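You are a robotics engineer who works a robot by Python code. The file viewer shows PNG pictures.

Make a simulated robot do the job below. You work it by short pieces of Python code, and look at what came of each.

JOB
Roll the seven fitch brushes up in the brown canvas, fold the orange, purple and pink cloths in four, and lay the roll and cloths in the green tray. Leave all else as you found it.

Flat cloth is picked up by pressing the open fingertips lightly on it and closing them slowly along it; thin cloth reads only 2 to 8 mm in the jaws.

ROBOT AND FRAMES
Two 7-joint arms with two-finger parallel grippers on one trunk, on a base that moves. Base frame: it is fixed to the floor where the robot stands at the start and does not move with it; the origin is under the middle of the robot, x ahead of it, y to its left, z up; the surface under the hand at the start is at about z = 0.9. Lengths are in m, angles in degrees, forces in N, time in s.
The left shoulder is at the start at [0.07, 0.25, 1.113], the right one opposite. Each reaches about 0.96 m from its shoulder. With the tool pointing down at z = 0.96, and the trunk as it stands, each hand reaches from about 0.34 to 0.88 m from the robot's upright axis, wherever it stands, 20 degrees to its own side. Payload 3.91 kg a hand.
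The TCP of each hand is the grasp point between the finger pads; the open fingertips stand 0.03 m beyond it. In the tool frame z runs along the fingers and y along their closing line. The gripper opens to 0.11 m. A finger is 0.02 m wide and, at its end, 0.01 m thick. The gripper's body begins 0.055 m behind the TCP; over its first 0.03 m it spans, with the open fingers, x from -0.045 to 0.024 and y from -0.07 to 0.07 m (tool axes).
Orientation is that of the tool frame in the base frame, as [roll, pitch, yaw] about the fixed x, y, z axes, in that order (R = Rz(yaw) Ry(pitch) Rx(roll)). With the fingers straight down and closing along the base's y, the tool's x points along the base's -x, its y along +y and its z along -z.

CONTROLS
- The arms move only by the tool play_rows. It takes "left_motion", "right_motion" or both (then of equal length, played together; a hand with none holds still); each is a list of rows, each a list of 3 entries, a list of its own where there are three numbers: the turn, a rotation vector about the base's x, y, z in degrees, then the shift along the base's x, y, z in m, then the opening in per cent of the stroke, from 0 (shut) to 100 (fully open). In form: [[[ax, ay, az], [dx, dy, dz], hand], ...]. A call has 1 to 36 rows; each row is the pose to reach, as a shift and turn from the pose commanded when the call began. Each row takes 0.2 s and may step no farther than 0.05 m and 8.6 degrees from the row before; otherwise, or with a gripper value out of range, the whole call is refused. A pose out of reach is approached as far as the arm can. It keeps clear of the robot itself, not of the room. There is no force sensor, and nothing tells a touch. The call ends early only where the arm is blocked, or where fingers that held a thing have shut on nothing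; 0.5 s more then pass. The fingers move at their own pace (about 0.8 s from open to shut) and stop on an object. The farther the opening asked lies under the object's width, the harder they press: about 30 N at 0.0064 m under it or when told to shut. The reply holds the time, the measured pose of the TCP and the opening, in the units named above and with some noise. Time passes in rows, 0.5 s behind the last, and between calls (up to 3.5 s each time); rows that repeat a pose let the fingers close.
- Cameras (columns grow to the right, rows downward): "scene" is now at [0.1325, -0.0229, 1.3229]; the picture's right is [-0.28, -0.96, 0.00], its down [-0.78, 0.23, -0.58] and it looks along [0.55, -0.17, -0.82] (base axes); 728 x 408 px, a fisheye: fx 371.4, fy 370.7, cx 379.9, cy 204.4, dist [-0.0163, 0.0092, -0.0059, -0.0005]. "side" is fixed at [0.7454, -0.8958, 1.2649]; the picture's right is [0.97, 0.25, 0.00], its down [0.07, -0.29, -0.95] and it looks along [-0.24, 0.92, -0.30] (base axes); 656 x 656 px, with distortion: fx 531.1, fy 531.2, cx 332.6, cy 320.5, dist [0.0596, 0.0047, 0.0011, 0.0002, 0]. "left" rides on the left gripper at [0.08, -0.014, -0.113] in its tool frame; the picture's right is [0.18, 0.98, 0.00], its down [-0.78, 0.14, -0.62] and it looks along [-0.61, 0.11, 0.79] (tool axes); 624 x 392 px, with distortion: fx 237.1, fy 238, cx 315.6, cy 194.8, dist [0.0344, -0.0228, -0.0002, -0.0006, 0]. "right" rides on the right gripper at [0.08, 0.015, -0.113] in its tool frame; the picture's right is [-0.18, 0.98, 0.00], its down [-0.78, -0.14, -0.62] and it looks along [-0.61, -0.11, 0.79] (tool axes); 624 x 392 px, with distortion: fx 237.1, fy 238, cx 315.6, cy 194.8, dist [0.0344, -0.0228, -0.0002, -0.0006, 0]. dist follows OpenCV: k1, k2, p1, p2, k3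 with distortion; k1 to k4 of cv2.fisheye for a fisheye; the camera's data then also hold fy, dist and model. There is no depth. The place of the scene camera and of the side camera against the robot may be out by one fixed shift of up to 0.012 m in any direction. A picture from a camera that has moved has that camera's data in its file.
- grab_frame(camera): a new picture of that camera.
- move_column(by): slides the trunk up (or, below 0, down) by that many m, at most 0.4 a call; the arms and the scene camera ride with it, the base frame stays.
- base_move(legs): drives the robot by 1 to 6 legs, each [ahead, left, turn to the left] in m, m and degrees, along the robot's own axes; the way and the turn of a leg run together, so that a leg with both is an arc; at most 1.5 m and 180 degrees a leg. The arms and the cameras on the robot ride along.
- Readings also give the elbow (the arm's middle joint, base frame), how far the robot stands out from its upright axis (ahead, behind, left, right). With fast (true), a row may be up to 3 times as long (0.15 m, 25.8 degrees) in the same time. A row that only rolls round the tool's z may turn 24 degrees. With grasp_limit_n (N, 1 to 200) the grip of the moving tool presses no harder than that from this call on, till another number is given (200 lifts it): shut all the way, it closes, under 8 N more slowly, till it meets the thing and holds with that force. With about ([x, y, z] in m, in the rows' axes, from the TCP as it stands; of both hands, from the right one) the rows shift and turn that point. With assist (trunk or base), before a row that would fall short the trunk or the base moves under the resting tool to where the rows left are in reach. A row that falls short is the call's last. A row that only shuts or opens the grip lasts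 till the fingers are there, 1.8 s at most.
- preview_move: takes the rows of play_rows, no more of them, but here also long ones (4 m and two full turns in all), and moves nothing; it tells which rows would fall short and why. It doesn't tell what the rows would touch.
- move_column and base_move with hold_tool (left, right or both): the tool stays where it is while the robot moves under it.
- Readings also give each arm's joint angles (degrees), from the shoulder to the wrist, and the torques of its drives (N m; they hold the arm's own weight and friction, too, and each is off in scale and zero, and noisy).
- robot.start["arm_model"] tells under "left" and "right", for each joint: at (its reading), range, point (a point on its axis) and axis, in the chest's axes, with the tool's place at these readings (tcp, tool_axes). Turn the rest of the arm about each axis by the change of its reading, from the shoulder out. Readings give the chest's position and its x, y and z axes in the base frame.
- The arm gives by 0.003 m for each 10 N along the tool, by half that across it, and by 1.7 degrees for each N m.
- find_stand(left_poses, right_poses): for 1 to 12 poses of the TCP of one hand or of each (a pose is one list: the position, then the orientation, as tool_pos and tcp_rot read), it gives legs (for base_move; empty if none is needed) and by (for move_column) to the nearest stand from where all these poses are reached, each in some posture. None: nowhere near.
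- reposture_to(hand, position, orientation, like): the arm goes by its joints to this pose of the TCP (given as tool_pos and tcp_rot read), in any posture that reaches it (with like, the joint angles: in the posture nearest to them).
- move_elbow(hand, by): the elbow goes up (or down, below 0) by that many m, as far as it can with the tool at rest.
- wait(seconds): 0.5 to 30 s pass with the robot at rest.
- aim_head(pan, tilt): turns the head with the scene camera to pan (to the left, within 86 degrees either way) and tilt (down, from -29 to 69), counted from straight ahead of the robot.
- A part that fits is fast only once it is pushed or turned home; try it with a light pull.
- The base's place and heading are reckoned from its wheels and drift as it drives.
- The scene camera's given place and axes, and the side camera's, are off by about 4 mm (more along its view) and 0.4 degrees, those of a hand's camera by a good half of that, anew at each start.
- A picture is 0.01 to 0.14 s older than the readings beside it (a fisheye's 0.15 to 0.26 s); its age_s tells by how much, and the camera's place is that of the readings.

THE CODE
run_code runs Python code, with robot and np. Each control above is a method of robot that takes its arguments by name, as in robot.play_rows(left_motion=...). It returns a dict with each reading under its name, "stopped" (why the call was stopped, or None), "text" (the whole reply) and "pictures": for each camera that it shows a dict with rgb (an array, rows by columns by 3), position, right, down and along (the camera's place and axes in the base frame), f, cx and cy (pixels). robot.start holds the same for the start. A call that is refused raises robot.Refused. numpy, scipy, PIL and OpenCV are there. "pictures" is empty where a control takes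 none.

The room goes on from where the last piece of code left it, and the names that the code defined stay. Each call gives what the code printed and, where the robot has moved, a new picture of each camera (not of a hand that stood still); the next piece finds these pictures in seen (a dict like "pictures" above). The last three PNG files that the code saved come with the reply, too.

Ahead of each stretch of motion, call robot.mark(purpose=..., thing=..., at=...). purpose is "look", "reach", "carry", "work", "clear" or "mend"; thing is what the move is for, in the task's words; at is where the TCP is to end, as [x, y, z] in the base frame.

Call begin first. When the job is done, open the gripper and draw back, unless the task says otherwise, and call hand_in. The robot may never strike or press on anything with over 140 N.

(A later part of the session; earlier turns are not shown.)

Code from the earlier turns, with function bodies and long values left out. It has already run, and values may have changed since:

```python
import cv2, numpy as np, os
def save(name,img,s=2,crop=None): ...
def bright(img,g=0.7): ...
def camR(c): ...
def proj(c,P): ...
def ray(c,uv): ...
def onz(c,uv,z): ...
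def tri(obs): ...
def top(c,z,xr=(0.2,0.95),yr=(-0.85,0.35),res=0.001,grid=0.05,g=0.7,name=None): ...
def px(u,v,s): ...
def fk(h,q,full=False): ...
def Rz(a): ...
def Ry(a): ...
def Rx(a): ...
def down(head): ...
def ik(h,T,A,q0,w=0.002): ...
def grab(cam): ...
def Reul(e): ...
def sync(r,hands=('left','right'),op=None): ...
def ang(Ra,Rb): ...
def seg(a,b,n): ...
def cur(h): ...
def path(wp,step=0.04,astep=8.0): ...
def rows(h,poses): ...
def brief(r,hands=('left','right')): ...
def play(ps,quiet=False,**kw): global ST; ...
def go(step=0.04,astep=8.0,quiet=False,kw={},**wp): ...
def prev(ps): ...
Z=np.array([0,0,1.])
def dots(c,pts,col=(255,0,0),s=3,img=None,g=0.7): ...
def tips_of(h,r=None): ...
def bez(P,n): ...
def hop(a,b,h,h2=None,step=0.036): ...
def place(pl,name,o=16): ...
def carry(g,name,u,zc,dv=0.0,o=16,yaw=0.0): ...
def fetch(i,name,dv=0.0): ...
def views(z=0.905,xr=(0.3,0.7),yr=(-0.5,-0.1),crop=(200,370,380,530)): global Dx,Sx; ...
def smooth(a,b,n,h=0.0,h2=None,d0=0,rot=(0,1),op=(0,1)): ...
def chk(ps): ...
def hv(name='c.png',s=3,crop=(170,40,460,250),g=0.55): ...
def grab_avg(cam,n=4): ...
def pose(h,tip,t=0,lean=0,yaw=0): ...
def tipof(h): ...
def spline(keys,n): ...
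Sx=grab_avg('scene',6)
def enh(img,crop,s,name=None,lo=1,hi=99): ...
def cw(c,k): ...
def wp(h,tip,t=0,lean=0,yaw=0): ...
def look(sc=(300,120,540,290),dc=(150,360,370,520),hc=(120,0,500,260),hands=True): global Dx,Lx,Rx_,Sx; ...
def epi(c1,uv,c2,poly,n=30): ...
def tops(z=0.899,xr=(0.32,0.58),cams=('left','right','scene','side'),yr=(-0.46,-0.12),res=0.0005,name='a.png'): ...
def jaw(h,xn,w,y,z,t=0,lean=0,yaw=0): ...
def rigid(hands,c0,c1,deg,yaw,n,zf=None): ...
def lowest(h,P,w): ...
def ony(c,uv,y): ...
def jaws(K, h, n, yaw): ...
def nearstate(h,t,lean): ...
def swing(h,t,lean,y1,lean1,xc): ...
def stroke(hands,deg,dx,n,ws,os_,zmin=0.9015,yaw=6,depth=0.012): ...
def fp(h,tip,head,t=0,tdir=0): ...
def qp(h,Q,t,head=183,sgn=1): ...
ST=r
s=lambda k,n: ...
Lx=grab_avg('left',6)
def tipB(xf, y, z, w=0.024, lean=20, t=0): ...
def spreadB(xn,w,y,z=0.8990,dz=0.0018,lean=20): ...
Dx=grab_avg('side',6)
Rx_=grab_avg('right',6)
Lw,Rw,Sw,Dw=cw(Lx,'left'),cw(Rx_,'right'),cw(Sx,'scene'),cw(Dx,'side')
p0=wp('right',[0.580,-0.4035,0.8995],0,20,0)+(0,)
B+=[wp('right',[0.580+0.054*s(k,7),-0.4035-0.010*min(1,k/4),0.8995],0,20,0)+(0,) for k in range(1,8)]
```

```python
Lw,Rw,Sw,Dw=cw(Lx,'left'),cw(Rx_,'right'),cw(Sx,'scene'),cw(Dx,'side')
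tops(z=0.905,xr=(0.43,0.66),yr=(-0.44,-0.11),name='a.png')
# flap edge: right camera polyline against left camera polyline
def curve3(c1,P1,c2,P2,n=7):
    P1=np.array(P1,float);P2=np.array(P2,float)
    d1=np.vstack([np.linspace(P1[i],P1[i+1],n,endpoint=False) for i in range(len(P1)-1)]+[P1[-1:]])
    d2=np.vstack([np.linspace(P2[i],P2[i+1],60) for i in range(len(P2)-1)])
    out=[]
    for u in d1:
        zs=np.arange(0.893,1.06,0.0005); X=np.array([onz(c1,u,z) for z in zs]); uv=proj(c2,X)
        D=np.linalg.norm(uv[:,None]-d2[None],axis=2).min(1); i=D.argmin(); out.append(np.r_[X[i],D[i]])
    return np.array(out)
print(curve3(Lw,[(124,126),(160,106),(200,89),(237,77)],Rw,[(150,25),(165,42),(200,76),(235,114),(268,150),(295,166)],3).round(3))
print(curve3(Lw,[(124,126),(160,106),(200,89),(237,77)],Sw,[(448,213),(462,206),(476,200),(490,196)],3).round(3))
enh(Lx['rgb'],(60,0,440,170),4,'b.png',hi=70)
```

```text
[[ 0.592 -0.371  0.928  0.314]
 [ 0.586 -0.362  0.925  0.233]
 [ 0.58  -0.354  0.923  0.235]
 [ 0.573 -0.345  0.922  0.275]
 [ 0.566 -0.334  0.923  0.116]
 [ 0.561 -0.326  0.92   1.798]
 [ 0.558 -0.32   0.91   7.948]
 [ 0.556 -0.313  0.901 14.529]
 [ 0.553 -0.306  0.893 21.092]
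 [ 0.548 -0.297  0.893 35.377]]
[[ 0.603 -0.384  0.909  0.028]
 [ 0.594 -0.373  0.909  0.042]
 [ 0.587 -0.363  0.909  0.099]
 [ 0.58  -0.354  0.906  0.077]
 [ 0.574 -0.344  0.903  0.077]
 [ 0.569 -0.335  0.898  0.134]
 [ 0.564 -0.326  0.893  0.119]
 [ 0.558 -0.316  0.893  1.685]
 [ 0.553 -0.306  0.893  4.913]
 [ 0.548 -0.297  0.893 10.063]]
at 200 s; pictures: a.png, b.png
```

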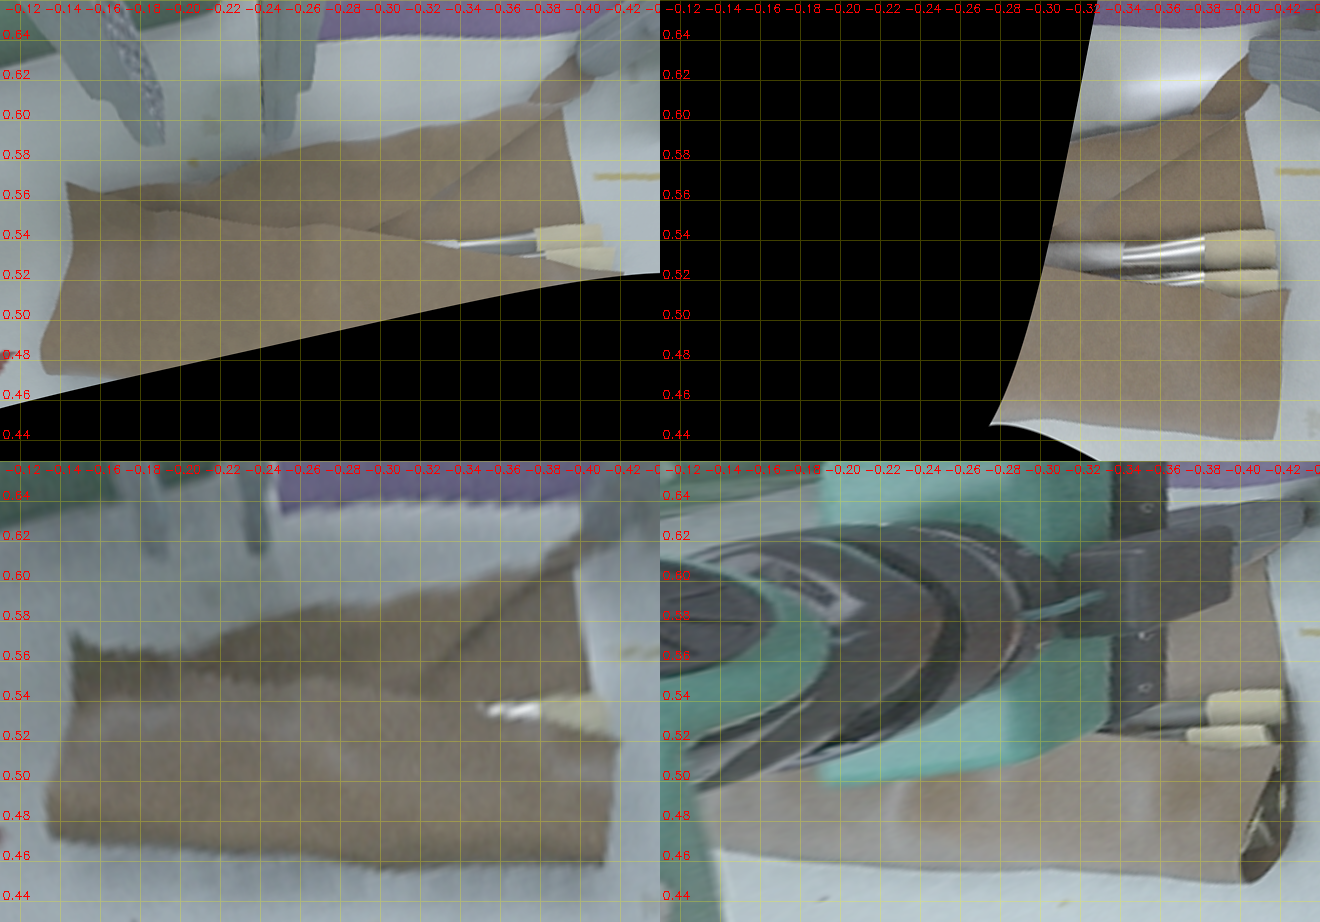

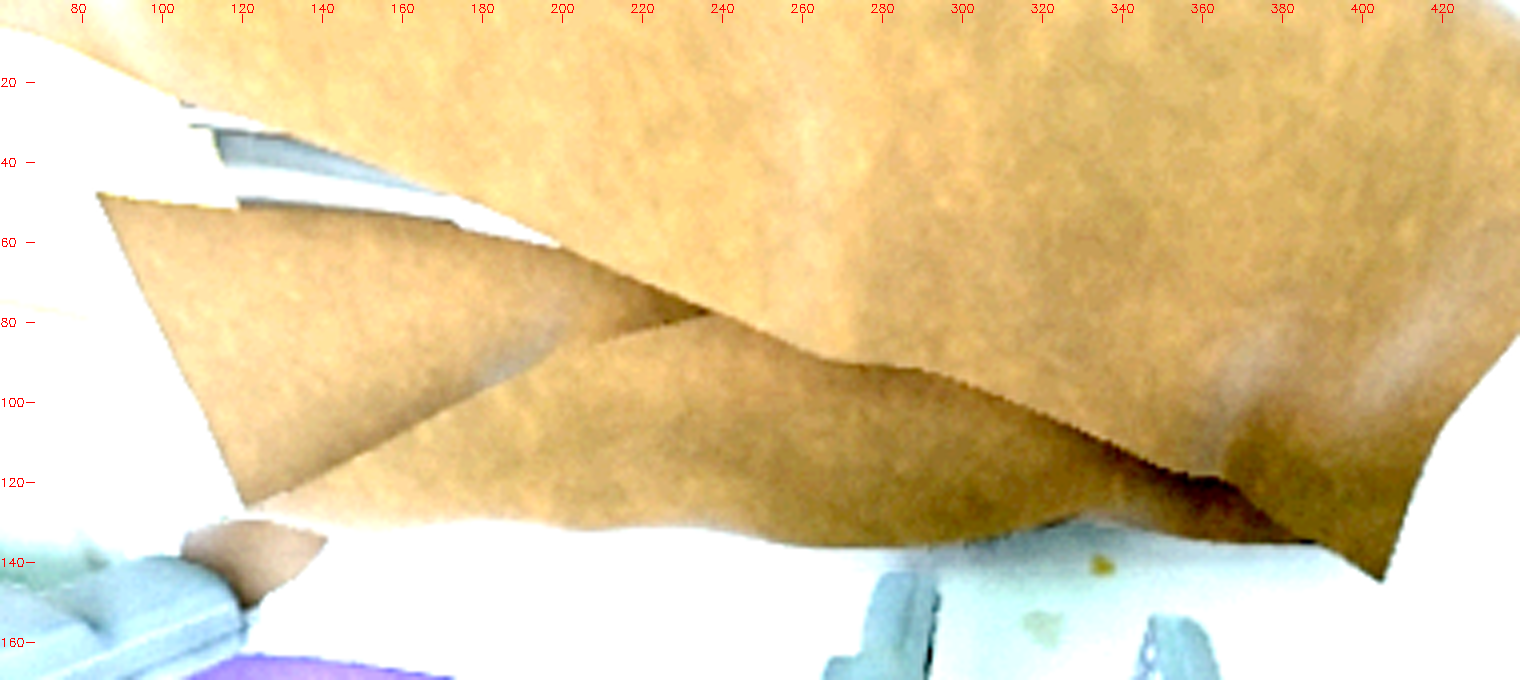

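```python
p1=jaw('right',0.553,0.06,-0.365,0.955,0,20,0)
B=smooth(cur('right'),p1,7,0.04,0.0,op=(0.3,1))
robot.mark(purpose='reach',thing='edge of the brown canvas',at=B[-1][0].round(3).tolist())
play({'right':B})
look(dc=(200,350,400,520),sc=(320,130,540,290),hc=(120,0,500,260))
tops(z=0.903,xr=(0.43,0.66),yr=(-0.44,-0.11),name='a.png')
```

```text
right [ 0.5872 -0.3813  0.9858] [179.9, -20.0, 89.9] open 0.06 err [-0.0008 -0.      0.0006] aerr 0.2 q [103.9, 30.1, -121.4, 94.9, -67.9, 47.4, -31.7] tq [22.63, -0.06, 9.79, -1.41, 0.3, -0.38, -0.04]
at 202 s; pictures: scene, right, side, b.png, c.png, a.png
```

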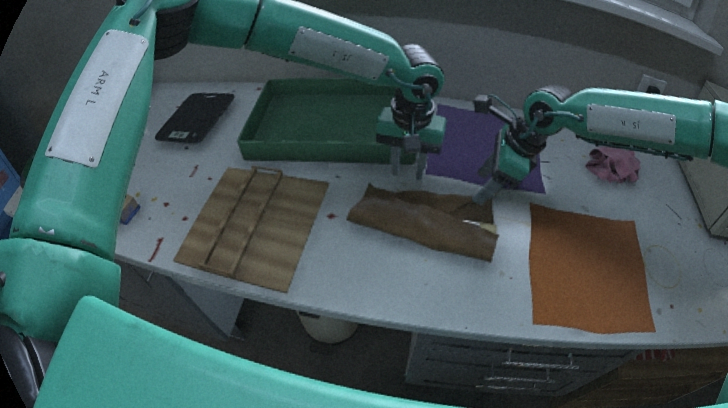

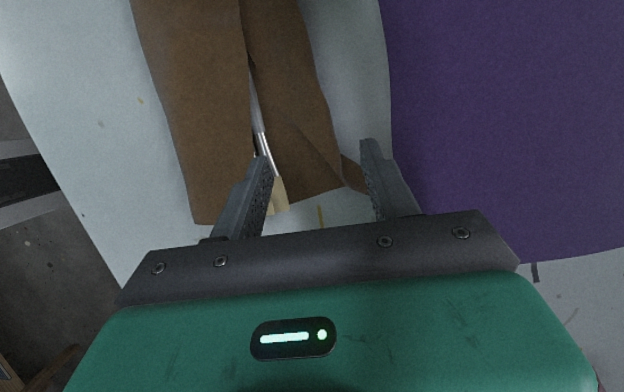

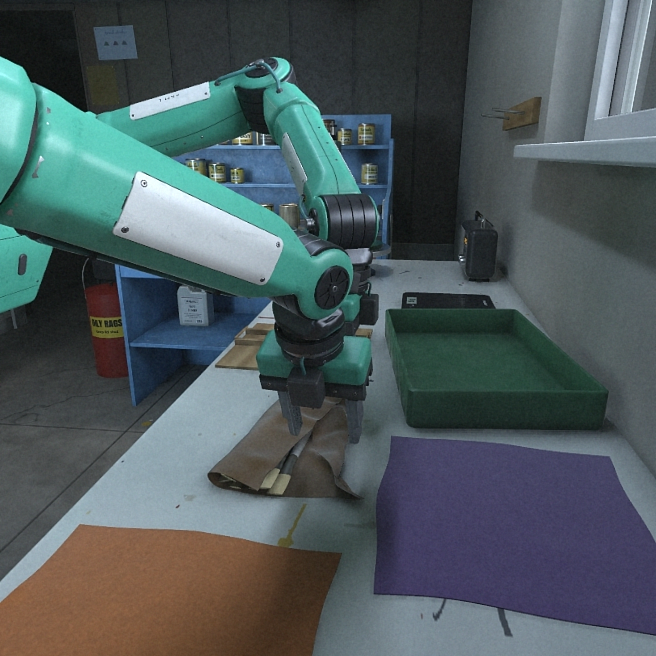

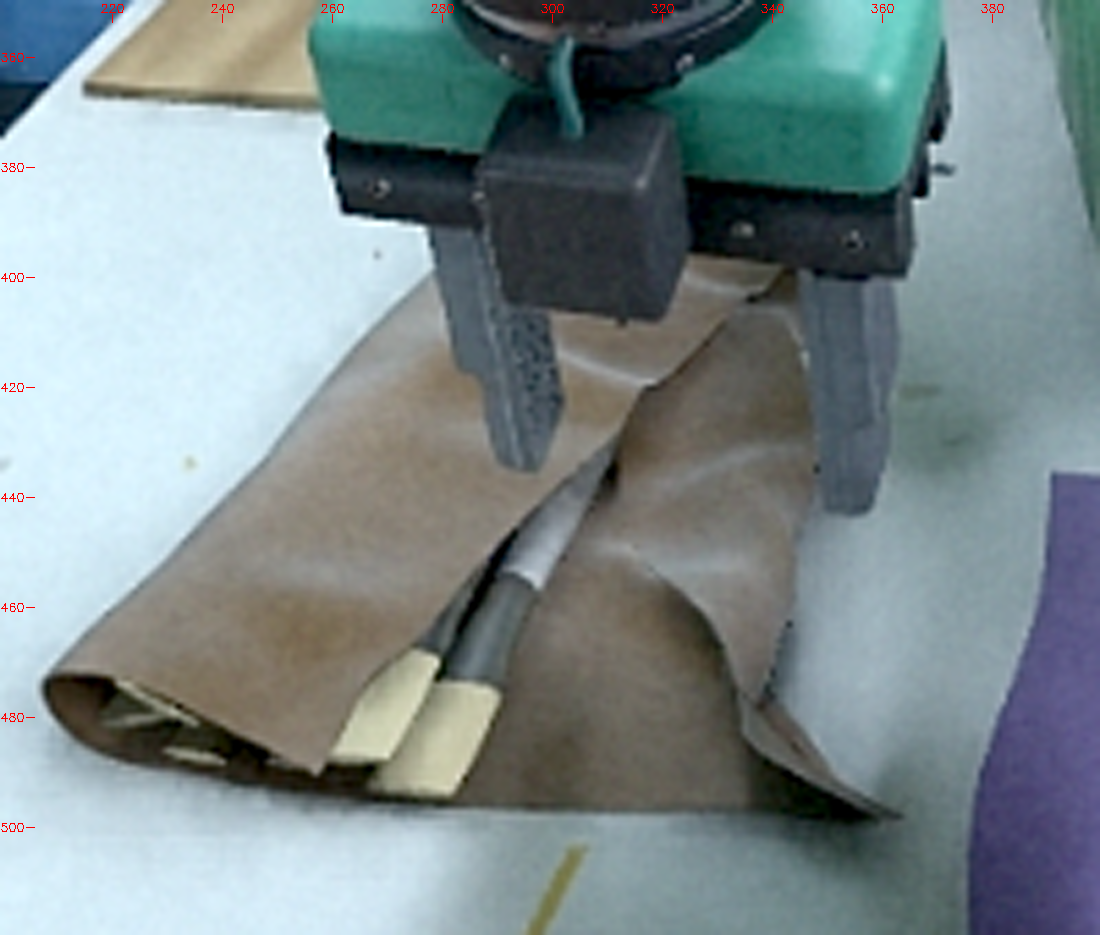

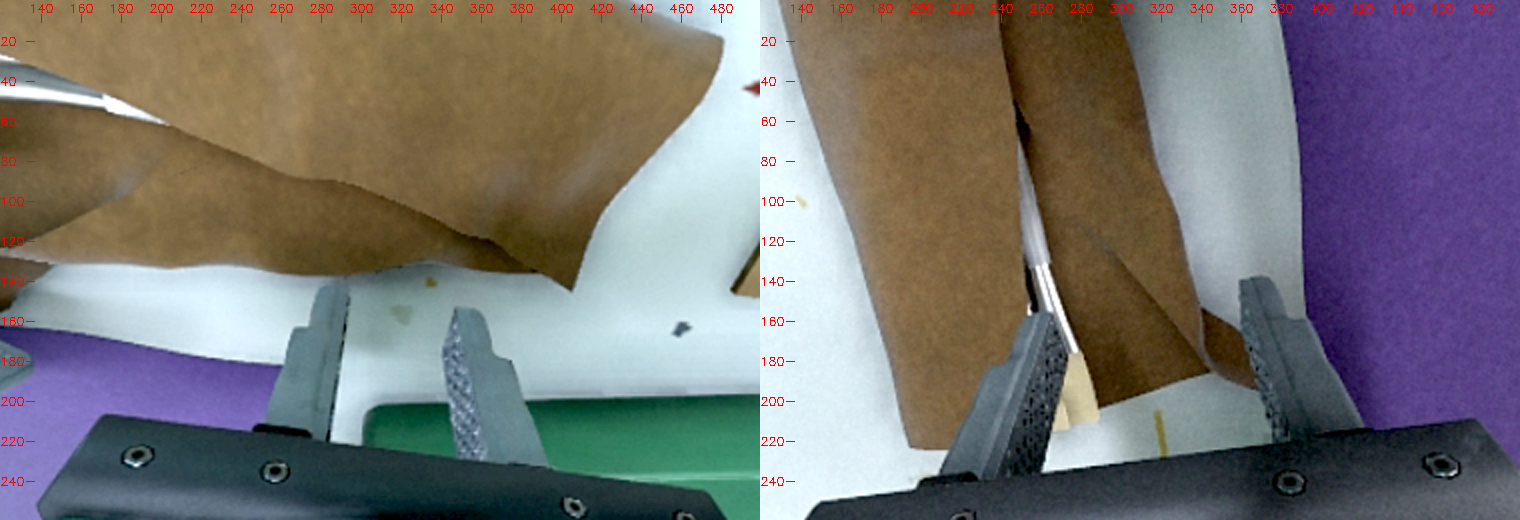

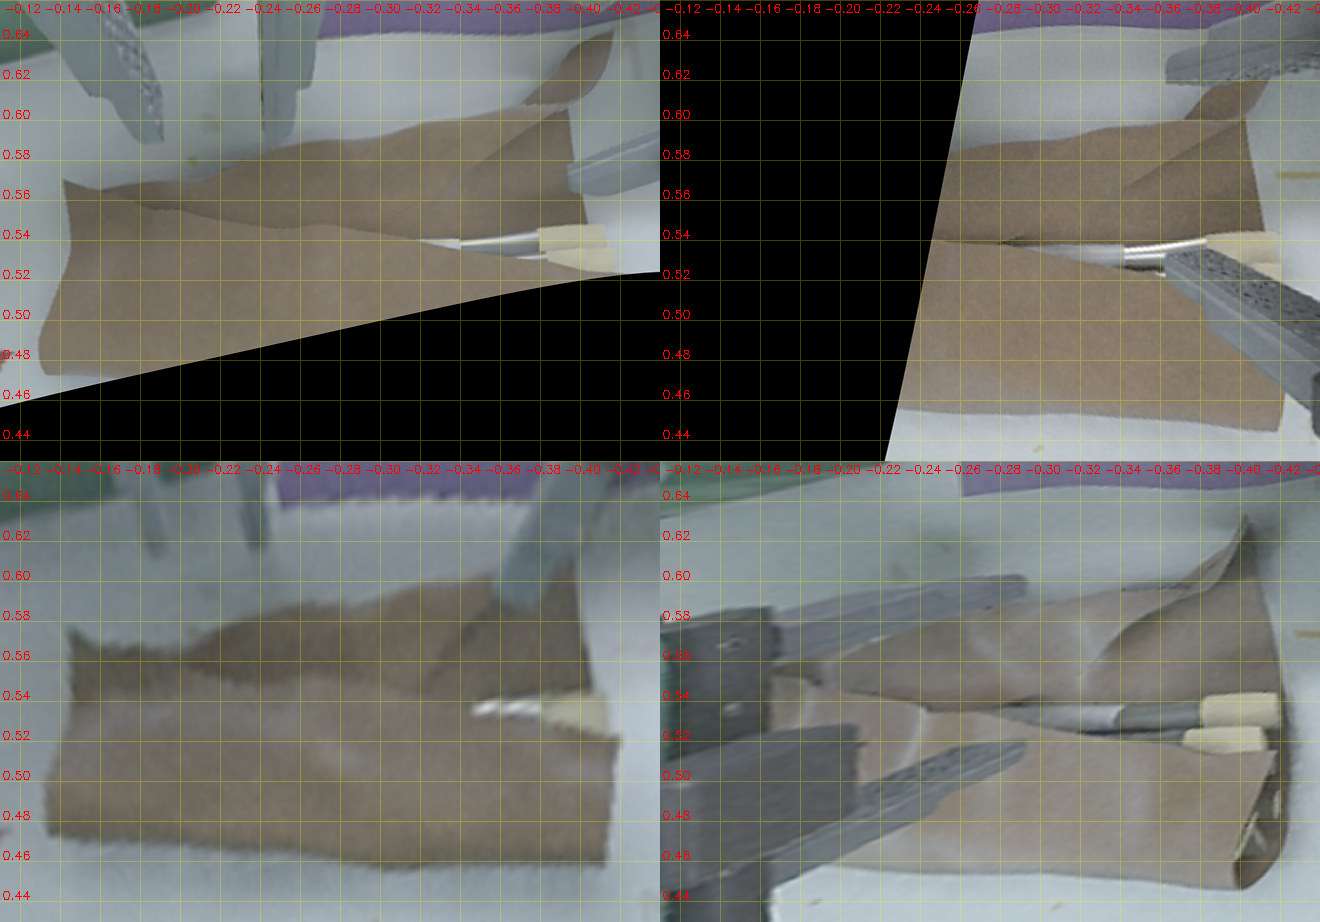

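```python
K=[(0.553,0.06,-0.365,0.955,0,20),(0.566,0.054,-0.372,0.928,0,20),(0.571,0.050,-0.375,0.907,0,20),(0.580,0.037,-0.373,0.9052,0,20),(0.592,0.018,-0.372,0.9052,0,20),(0.603,0.0,-0.372,0.9052,0,20)]
B=jaws(K,'right',11,0); B+=[B[-1]]*2
a=wp('left',[0.565,-0.215,0.995],0,22,0)
A=smooth(cur('left'),(a[0],a[1],55),13,0.01)
ps={'left':A,'right':B}; chk(ps)
robot.mark(purpose='reach',thing='edge of the brown canvas',at=B[-1][0].round(3).tolist())
play(ps)
if ST['right_opening']>0.0005:
    K=[(0.603,0,-0.372,0.9052,0,20),(0.603,0,-0.374,0.93,0,20),(0.592,0,-0.378,0.958,0,20),(0.570,0,-0.382,0.978,0,20)]
    B=jaws(K,'right',7,0)
    robot.mark(purpose='work',thing='edge of the brown canvas (raise it)',at=B[-1][0].round(3).tolist())
    play({'right':B})
look(dc=(190,330,400,520),sc=(320,130,540,290),hc=(120,0,500,260))
```

```text
left 13 max step 0.005 max turn 6.9
right 13 max step 0.015 max turn 0.0
left [ 0.5648 -0.2036  1.0232] [179.9, -21.9, -90.0] open 0.0609 err [-0.0002  0.0002  0.0004] aerr 0.1 q [111.9, 27.5, -127.8, 94.3, -51.7, 47.3, -50.8] tq [25.87, -0.41, 7.07, -2.31, 0.27, -0.18, -0.02]
right [ 0.6073 -0.3885  0.9363] [-180.0, -19.9, 89.9] open 0.002 err [-0.0007 -0.0002  0.0009] aerr 0.1 q [99.1, 28.6, -122.7, 89.1, -67.4, 45.2, -36.6] tq [23.58, -0.18, 8.36, -1.5, 0.23, -0.28, -0.08]
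right [ 0.5743 -0.3981  1.0092] [-180.0, -19.9, 89.9] open 0.002 err [-0.0007  0.0002  0.001 ] aerr 0.1 q [107.0, 33.3, -121.3, 98.9, -67.5, 49.2, -31.2] tq [21.7, -0.86, 10.17, -2.08, 0.34, -0.41, -0.07]
at 208 s; pictures: scene, right, left, side, a.png, b.png, c.png
```

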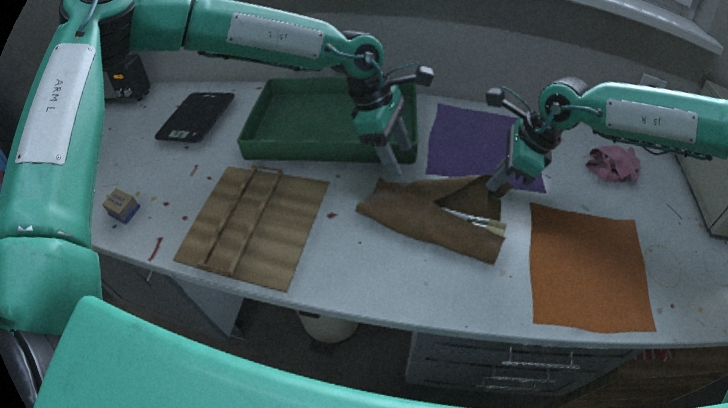

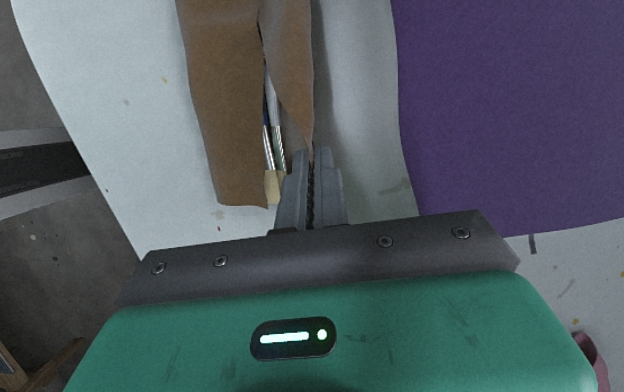

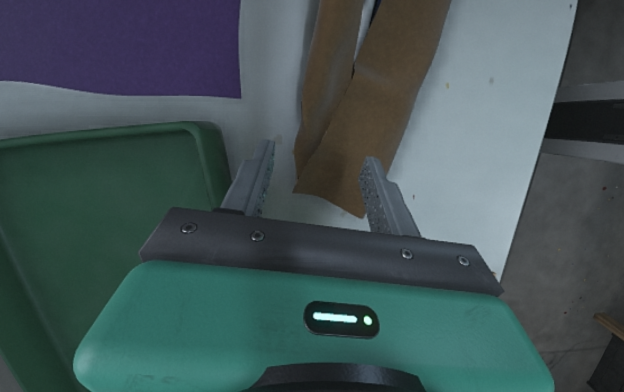

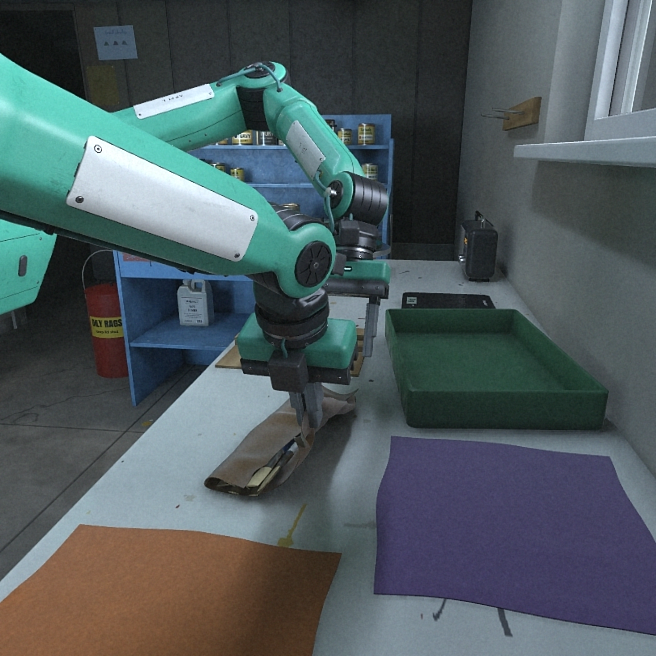

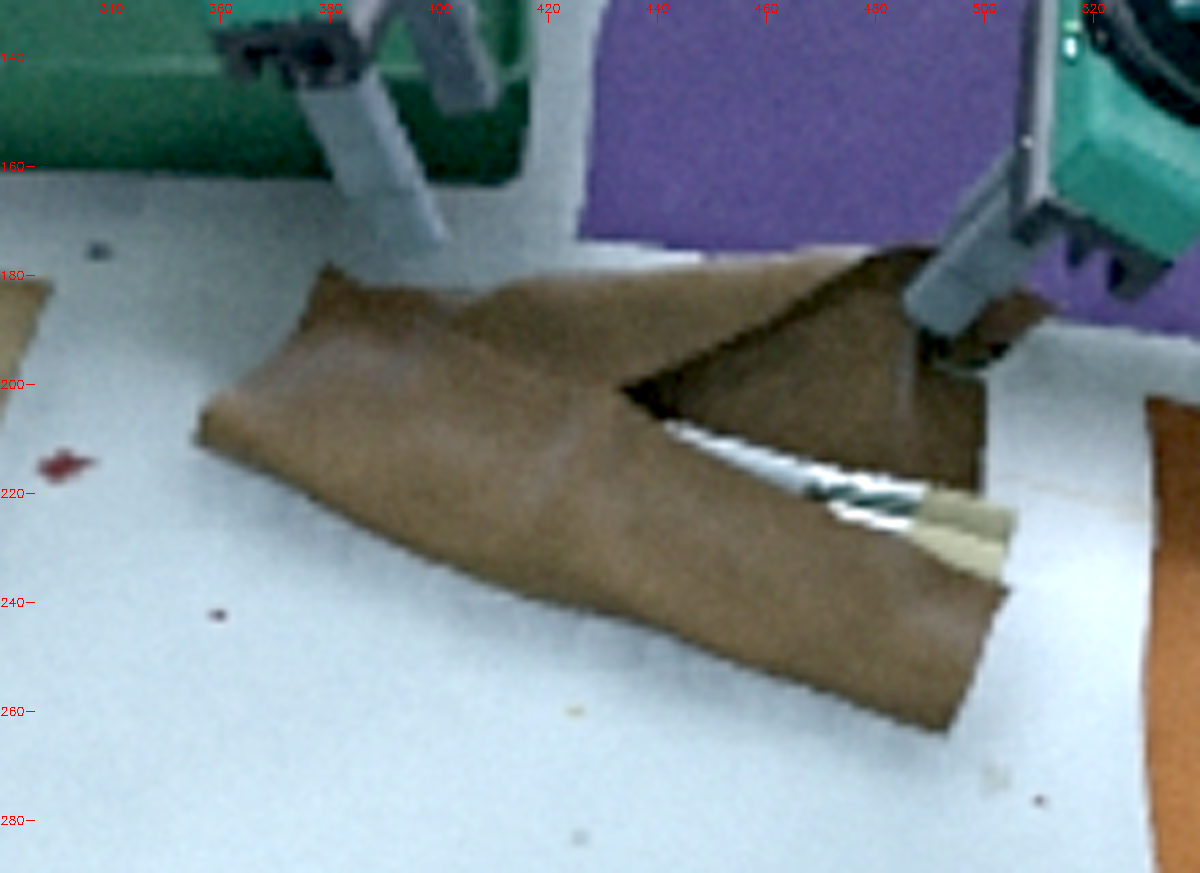

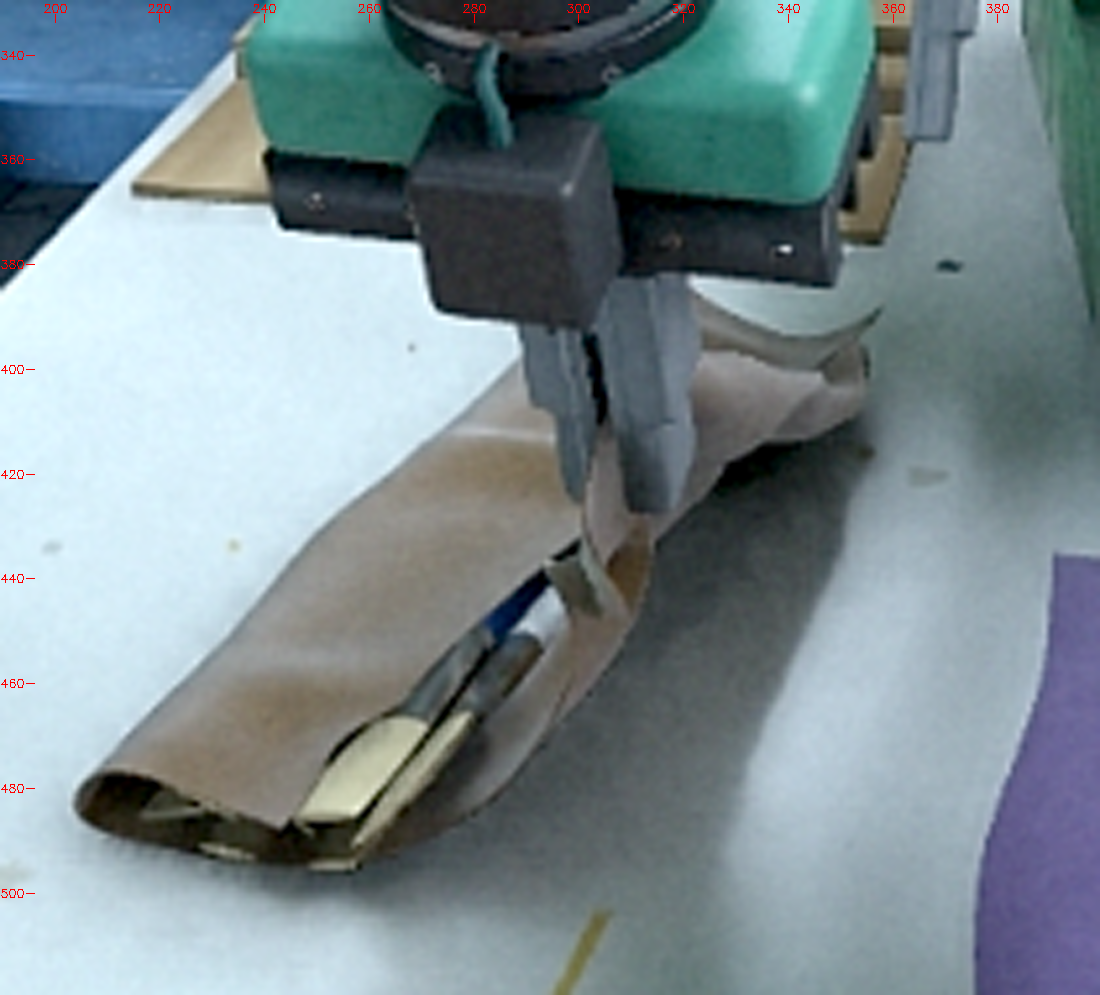

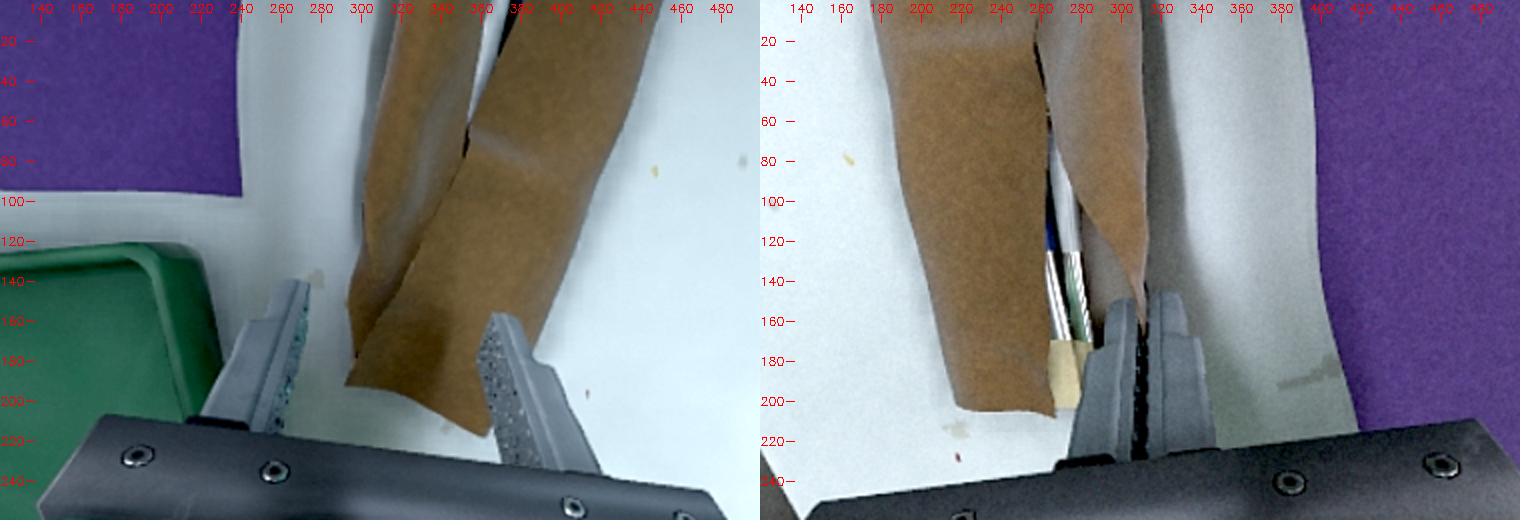

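```python
Lw,Rw,Sw,Dw=cw(Lx,'left'),cw(Rx_,'right'),cw(Sx,'scene'),cw(Dx,'side')
print('ridge',curve3(Lw,[(316,0),(310,40),(303,80),(301,120),(294,148),(297,175)],Sw,[(385,182),(395,182),(405,183.5),(418,180.5),(440,178.5),(460,177),(478,176.5)],2).round(3))
print('T edge',curve3(Lw,[(374,20),(353,72),(338,108),(320,142),(305,164),(292,192)],Sw,[(379,178),(388,183),(400,190),(415,196),(430,201),(442,209),(465,219),(485,228)],2).round(3))
print('T left corner',tri([(Lw,(292,192)),(Sw,(379,178)),(Dw,(357.5,388.5))]))
print('front left',tri([(Lw,(363,218)),(Sw,(355.5,210))]))
print('T right corner',tri([(Rw,(267,208)),(Dw,(244,487))]))
print('cross',tri([(Lw,(353,74)),(Sw,(432,200))]))
tops(z=0.91,xr=(0.41,0.64),yr=(-0.46,-0.13),name='a.png')
enh(Lx['rgb'],(260,0,460,230),5,'b.png',hi=70)
```

```text
ridge [[ 0.579 -0.316  0.967  0.049]
 [ 0.579 -0.306  0.963  0.095]
 [ 0.579 -0.295  0.958  0.085]
 [ 0.579 -0.283  0.952  0.098]
 [ 0.58  -0.27   0.945  0.104]
 [ 0.579 -0.255  0.94   0.175]
 [ 0.577 -0.239  0.933  0.082]
 [ 0.579 -0.227  0.924  0.055]
 [ 0.58  -0.212  0.917  0.024]
 [ 0.577 -0.2    0.919  0.102]
 [ 0.573 -0.186  0.918  0.016]]
T edge [[ 0.527 -0.33   0.922  0.051]
 [ 0.532 -0.309  0.922  0.078]
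 [ 0.538 -0.287  0.927  0.048]
 [ 0.541 -0.271  0.928  0.056]
 [ 0.545 -0.256  0.926  0.144]
 [ 0.55  -0.24   0.923  0.101]
 [ 0.556 -0.223  0.921  0.088]
 [ 0.561 -0.211  0.918  0.113]
 [ 0.567 -0.198  0.917  0.036]
 [ 0.571 -0.184  0.919  0.073]
 [ 0.576 -0.168  0.92   0.048]]
T left corner (array([ 0.5764, -0.1673,  0.9215]), [0.0012, 0.0009, 0.0011])
front left (array([ 0.4921, -0.1465,  0.911 ]), [0.0003, 0.0003])
T right corner (array([ 0.5066, -0.4339,  0.9166]), [0.0003, 0.0003])
cross (array([ 0.5385, -0.2824,  0.9357]), [0.001, 0.001])
at 208 s; pictures: a.png, b.png
```

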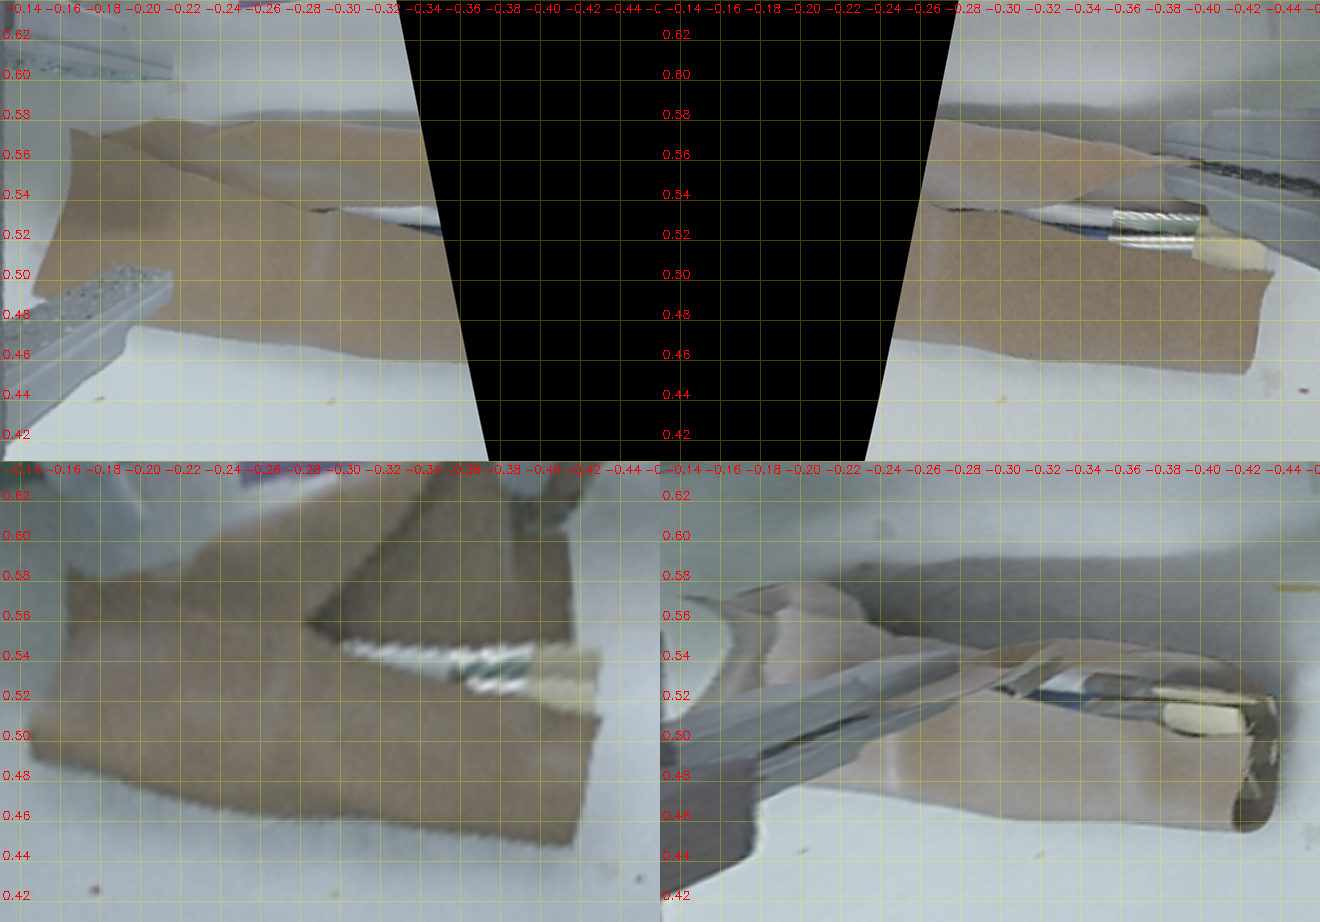

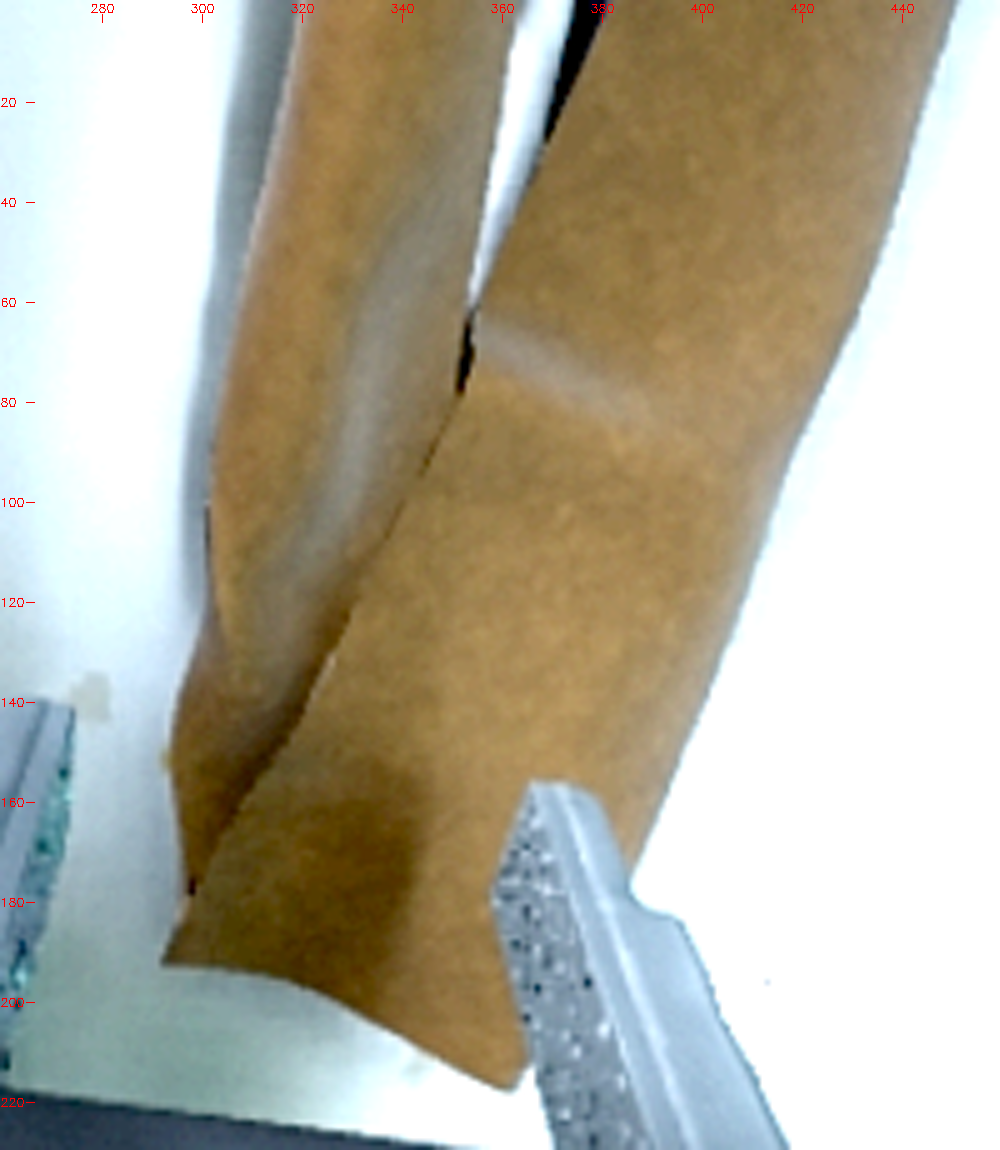

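```python
p0=jaw('left',0.5635,0.031,-0.240,0.9145,-12,22,0)
A=smooth(cur('left'),p0,7,0.0,0.04,op=(0,0.7))
A+=[jaw('left',0.5635+0.001*u,0.031*(1-u),-0.240,0.9145-0.001*u,-12,22,0) for u in (0.2,0.45,0.7,0.9,1,1)]
robot.mark(purpose='reach',thing='fold of the brown canvas',at=A[-1][0].round(3).tolist())
print(lowest('left',p0,0.031))
play({'left':A})
if ST['left_opening']>0.0005:
    KA=[(0.5645,0,-0.240,0.9135,-12,22),(0.566,0,-0.238,0.94,-12,22),(0.555,0,-0.235,0.965,-12,22),(0.535,0,-0.233,0.980,-12,22)]
    KB=[(0.570,0,-0.382,0.978,0,20),(0.566,0,-0.382,0.984,0,20),(0.550,0,-0.382,0.998,0,20),(0.528,0,-0.382,1.006,0,20)]
    ps={'left':jaws(KA,'left',8,0),'right':jaws(KB,'right',8,0)}
    robot.mark(purpose='work',thing='brown canvas (wrap it over the brushes)',at=ps['left'][-1][0].round(3).tolist())
    play(ps)
look(dc=(180,320,390,520),sc=(320,130,540,290),hc=(120,0,500,260))
```

```text
[0.9023, 0.9639]
left [ 0.5701 -0.2289  0.9419] [166.8, -21.2, -84.9] open 0.0021 err [-0.0002 -0.0001  0.0012] aerr 0.4 q [99.9, 20.8, -125.8, 81.4, -45.4, 54.5, -55.2] tq [26.88, 0.64, 6.9, -2.13, 0.39, 0.14, -0.07]
left [ 0.541  -0.2217  1.0072] [166.8, -21.3, -85.0] open 0.0021 err [ 0.0002  0.0001 -0.    ] aerr 0.3 q [107.8, 25.0, -125.6, 90.7, -44.8, 55.8, -50.7] tq [25.55, -0.13, 7.52, -1.85, 0.31, -0.03, -0.04]
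right [ 0.5327 -0.3982  1.0362] [-179.9, -19.9, 89.8] open 0.002 err [-0.0003  0.0001  0.    ] aerr 0.2 q [111.9, 35.5, -122.4, 107.4, -68.9, 48.4, -25.0] tq [20.05, -1.56, 9.66, -1.52, 0.19, -0.53, 0.0]
at 213 s; pictures: scene, right, left, side, a.png, b.png, c.png
```

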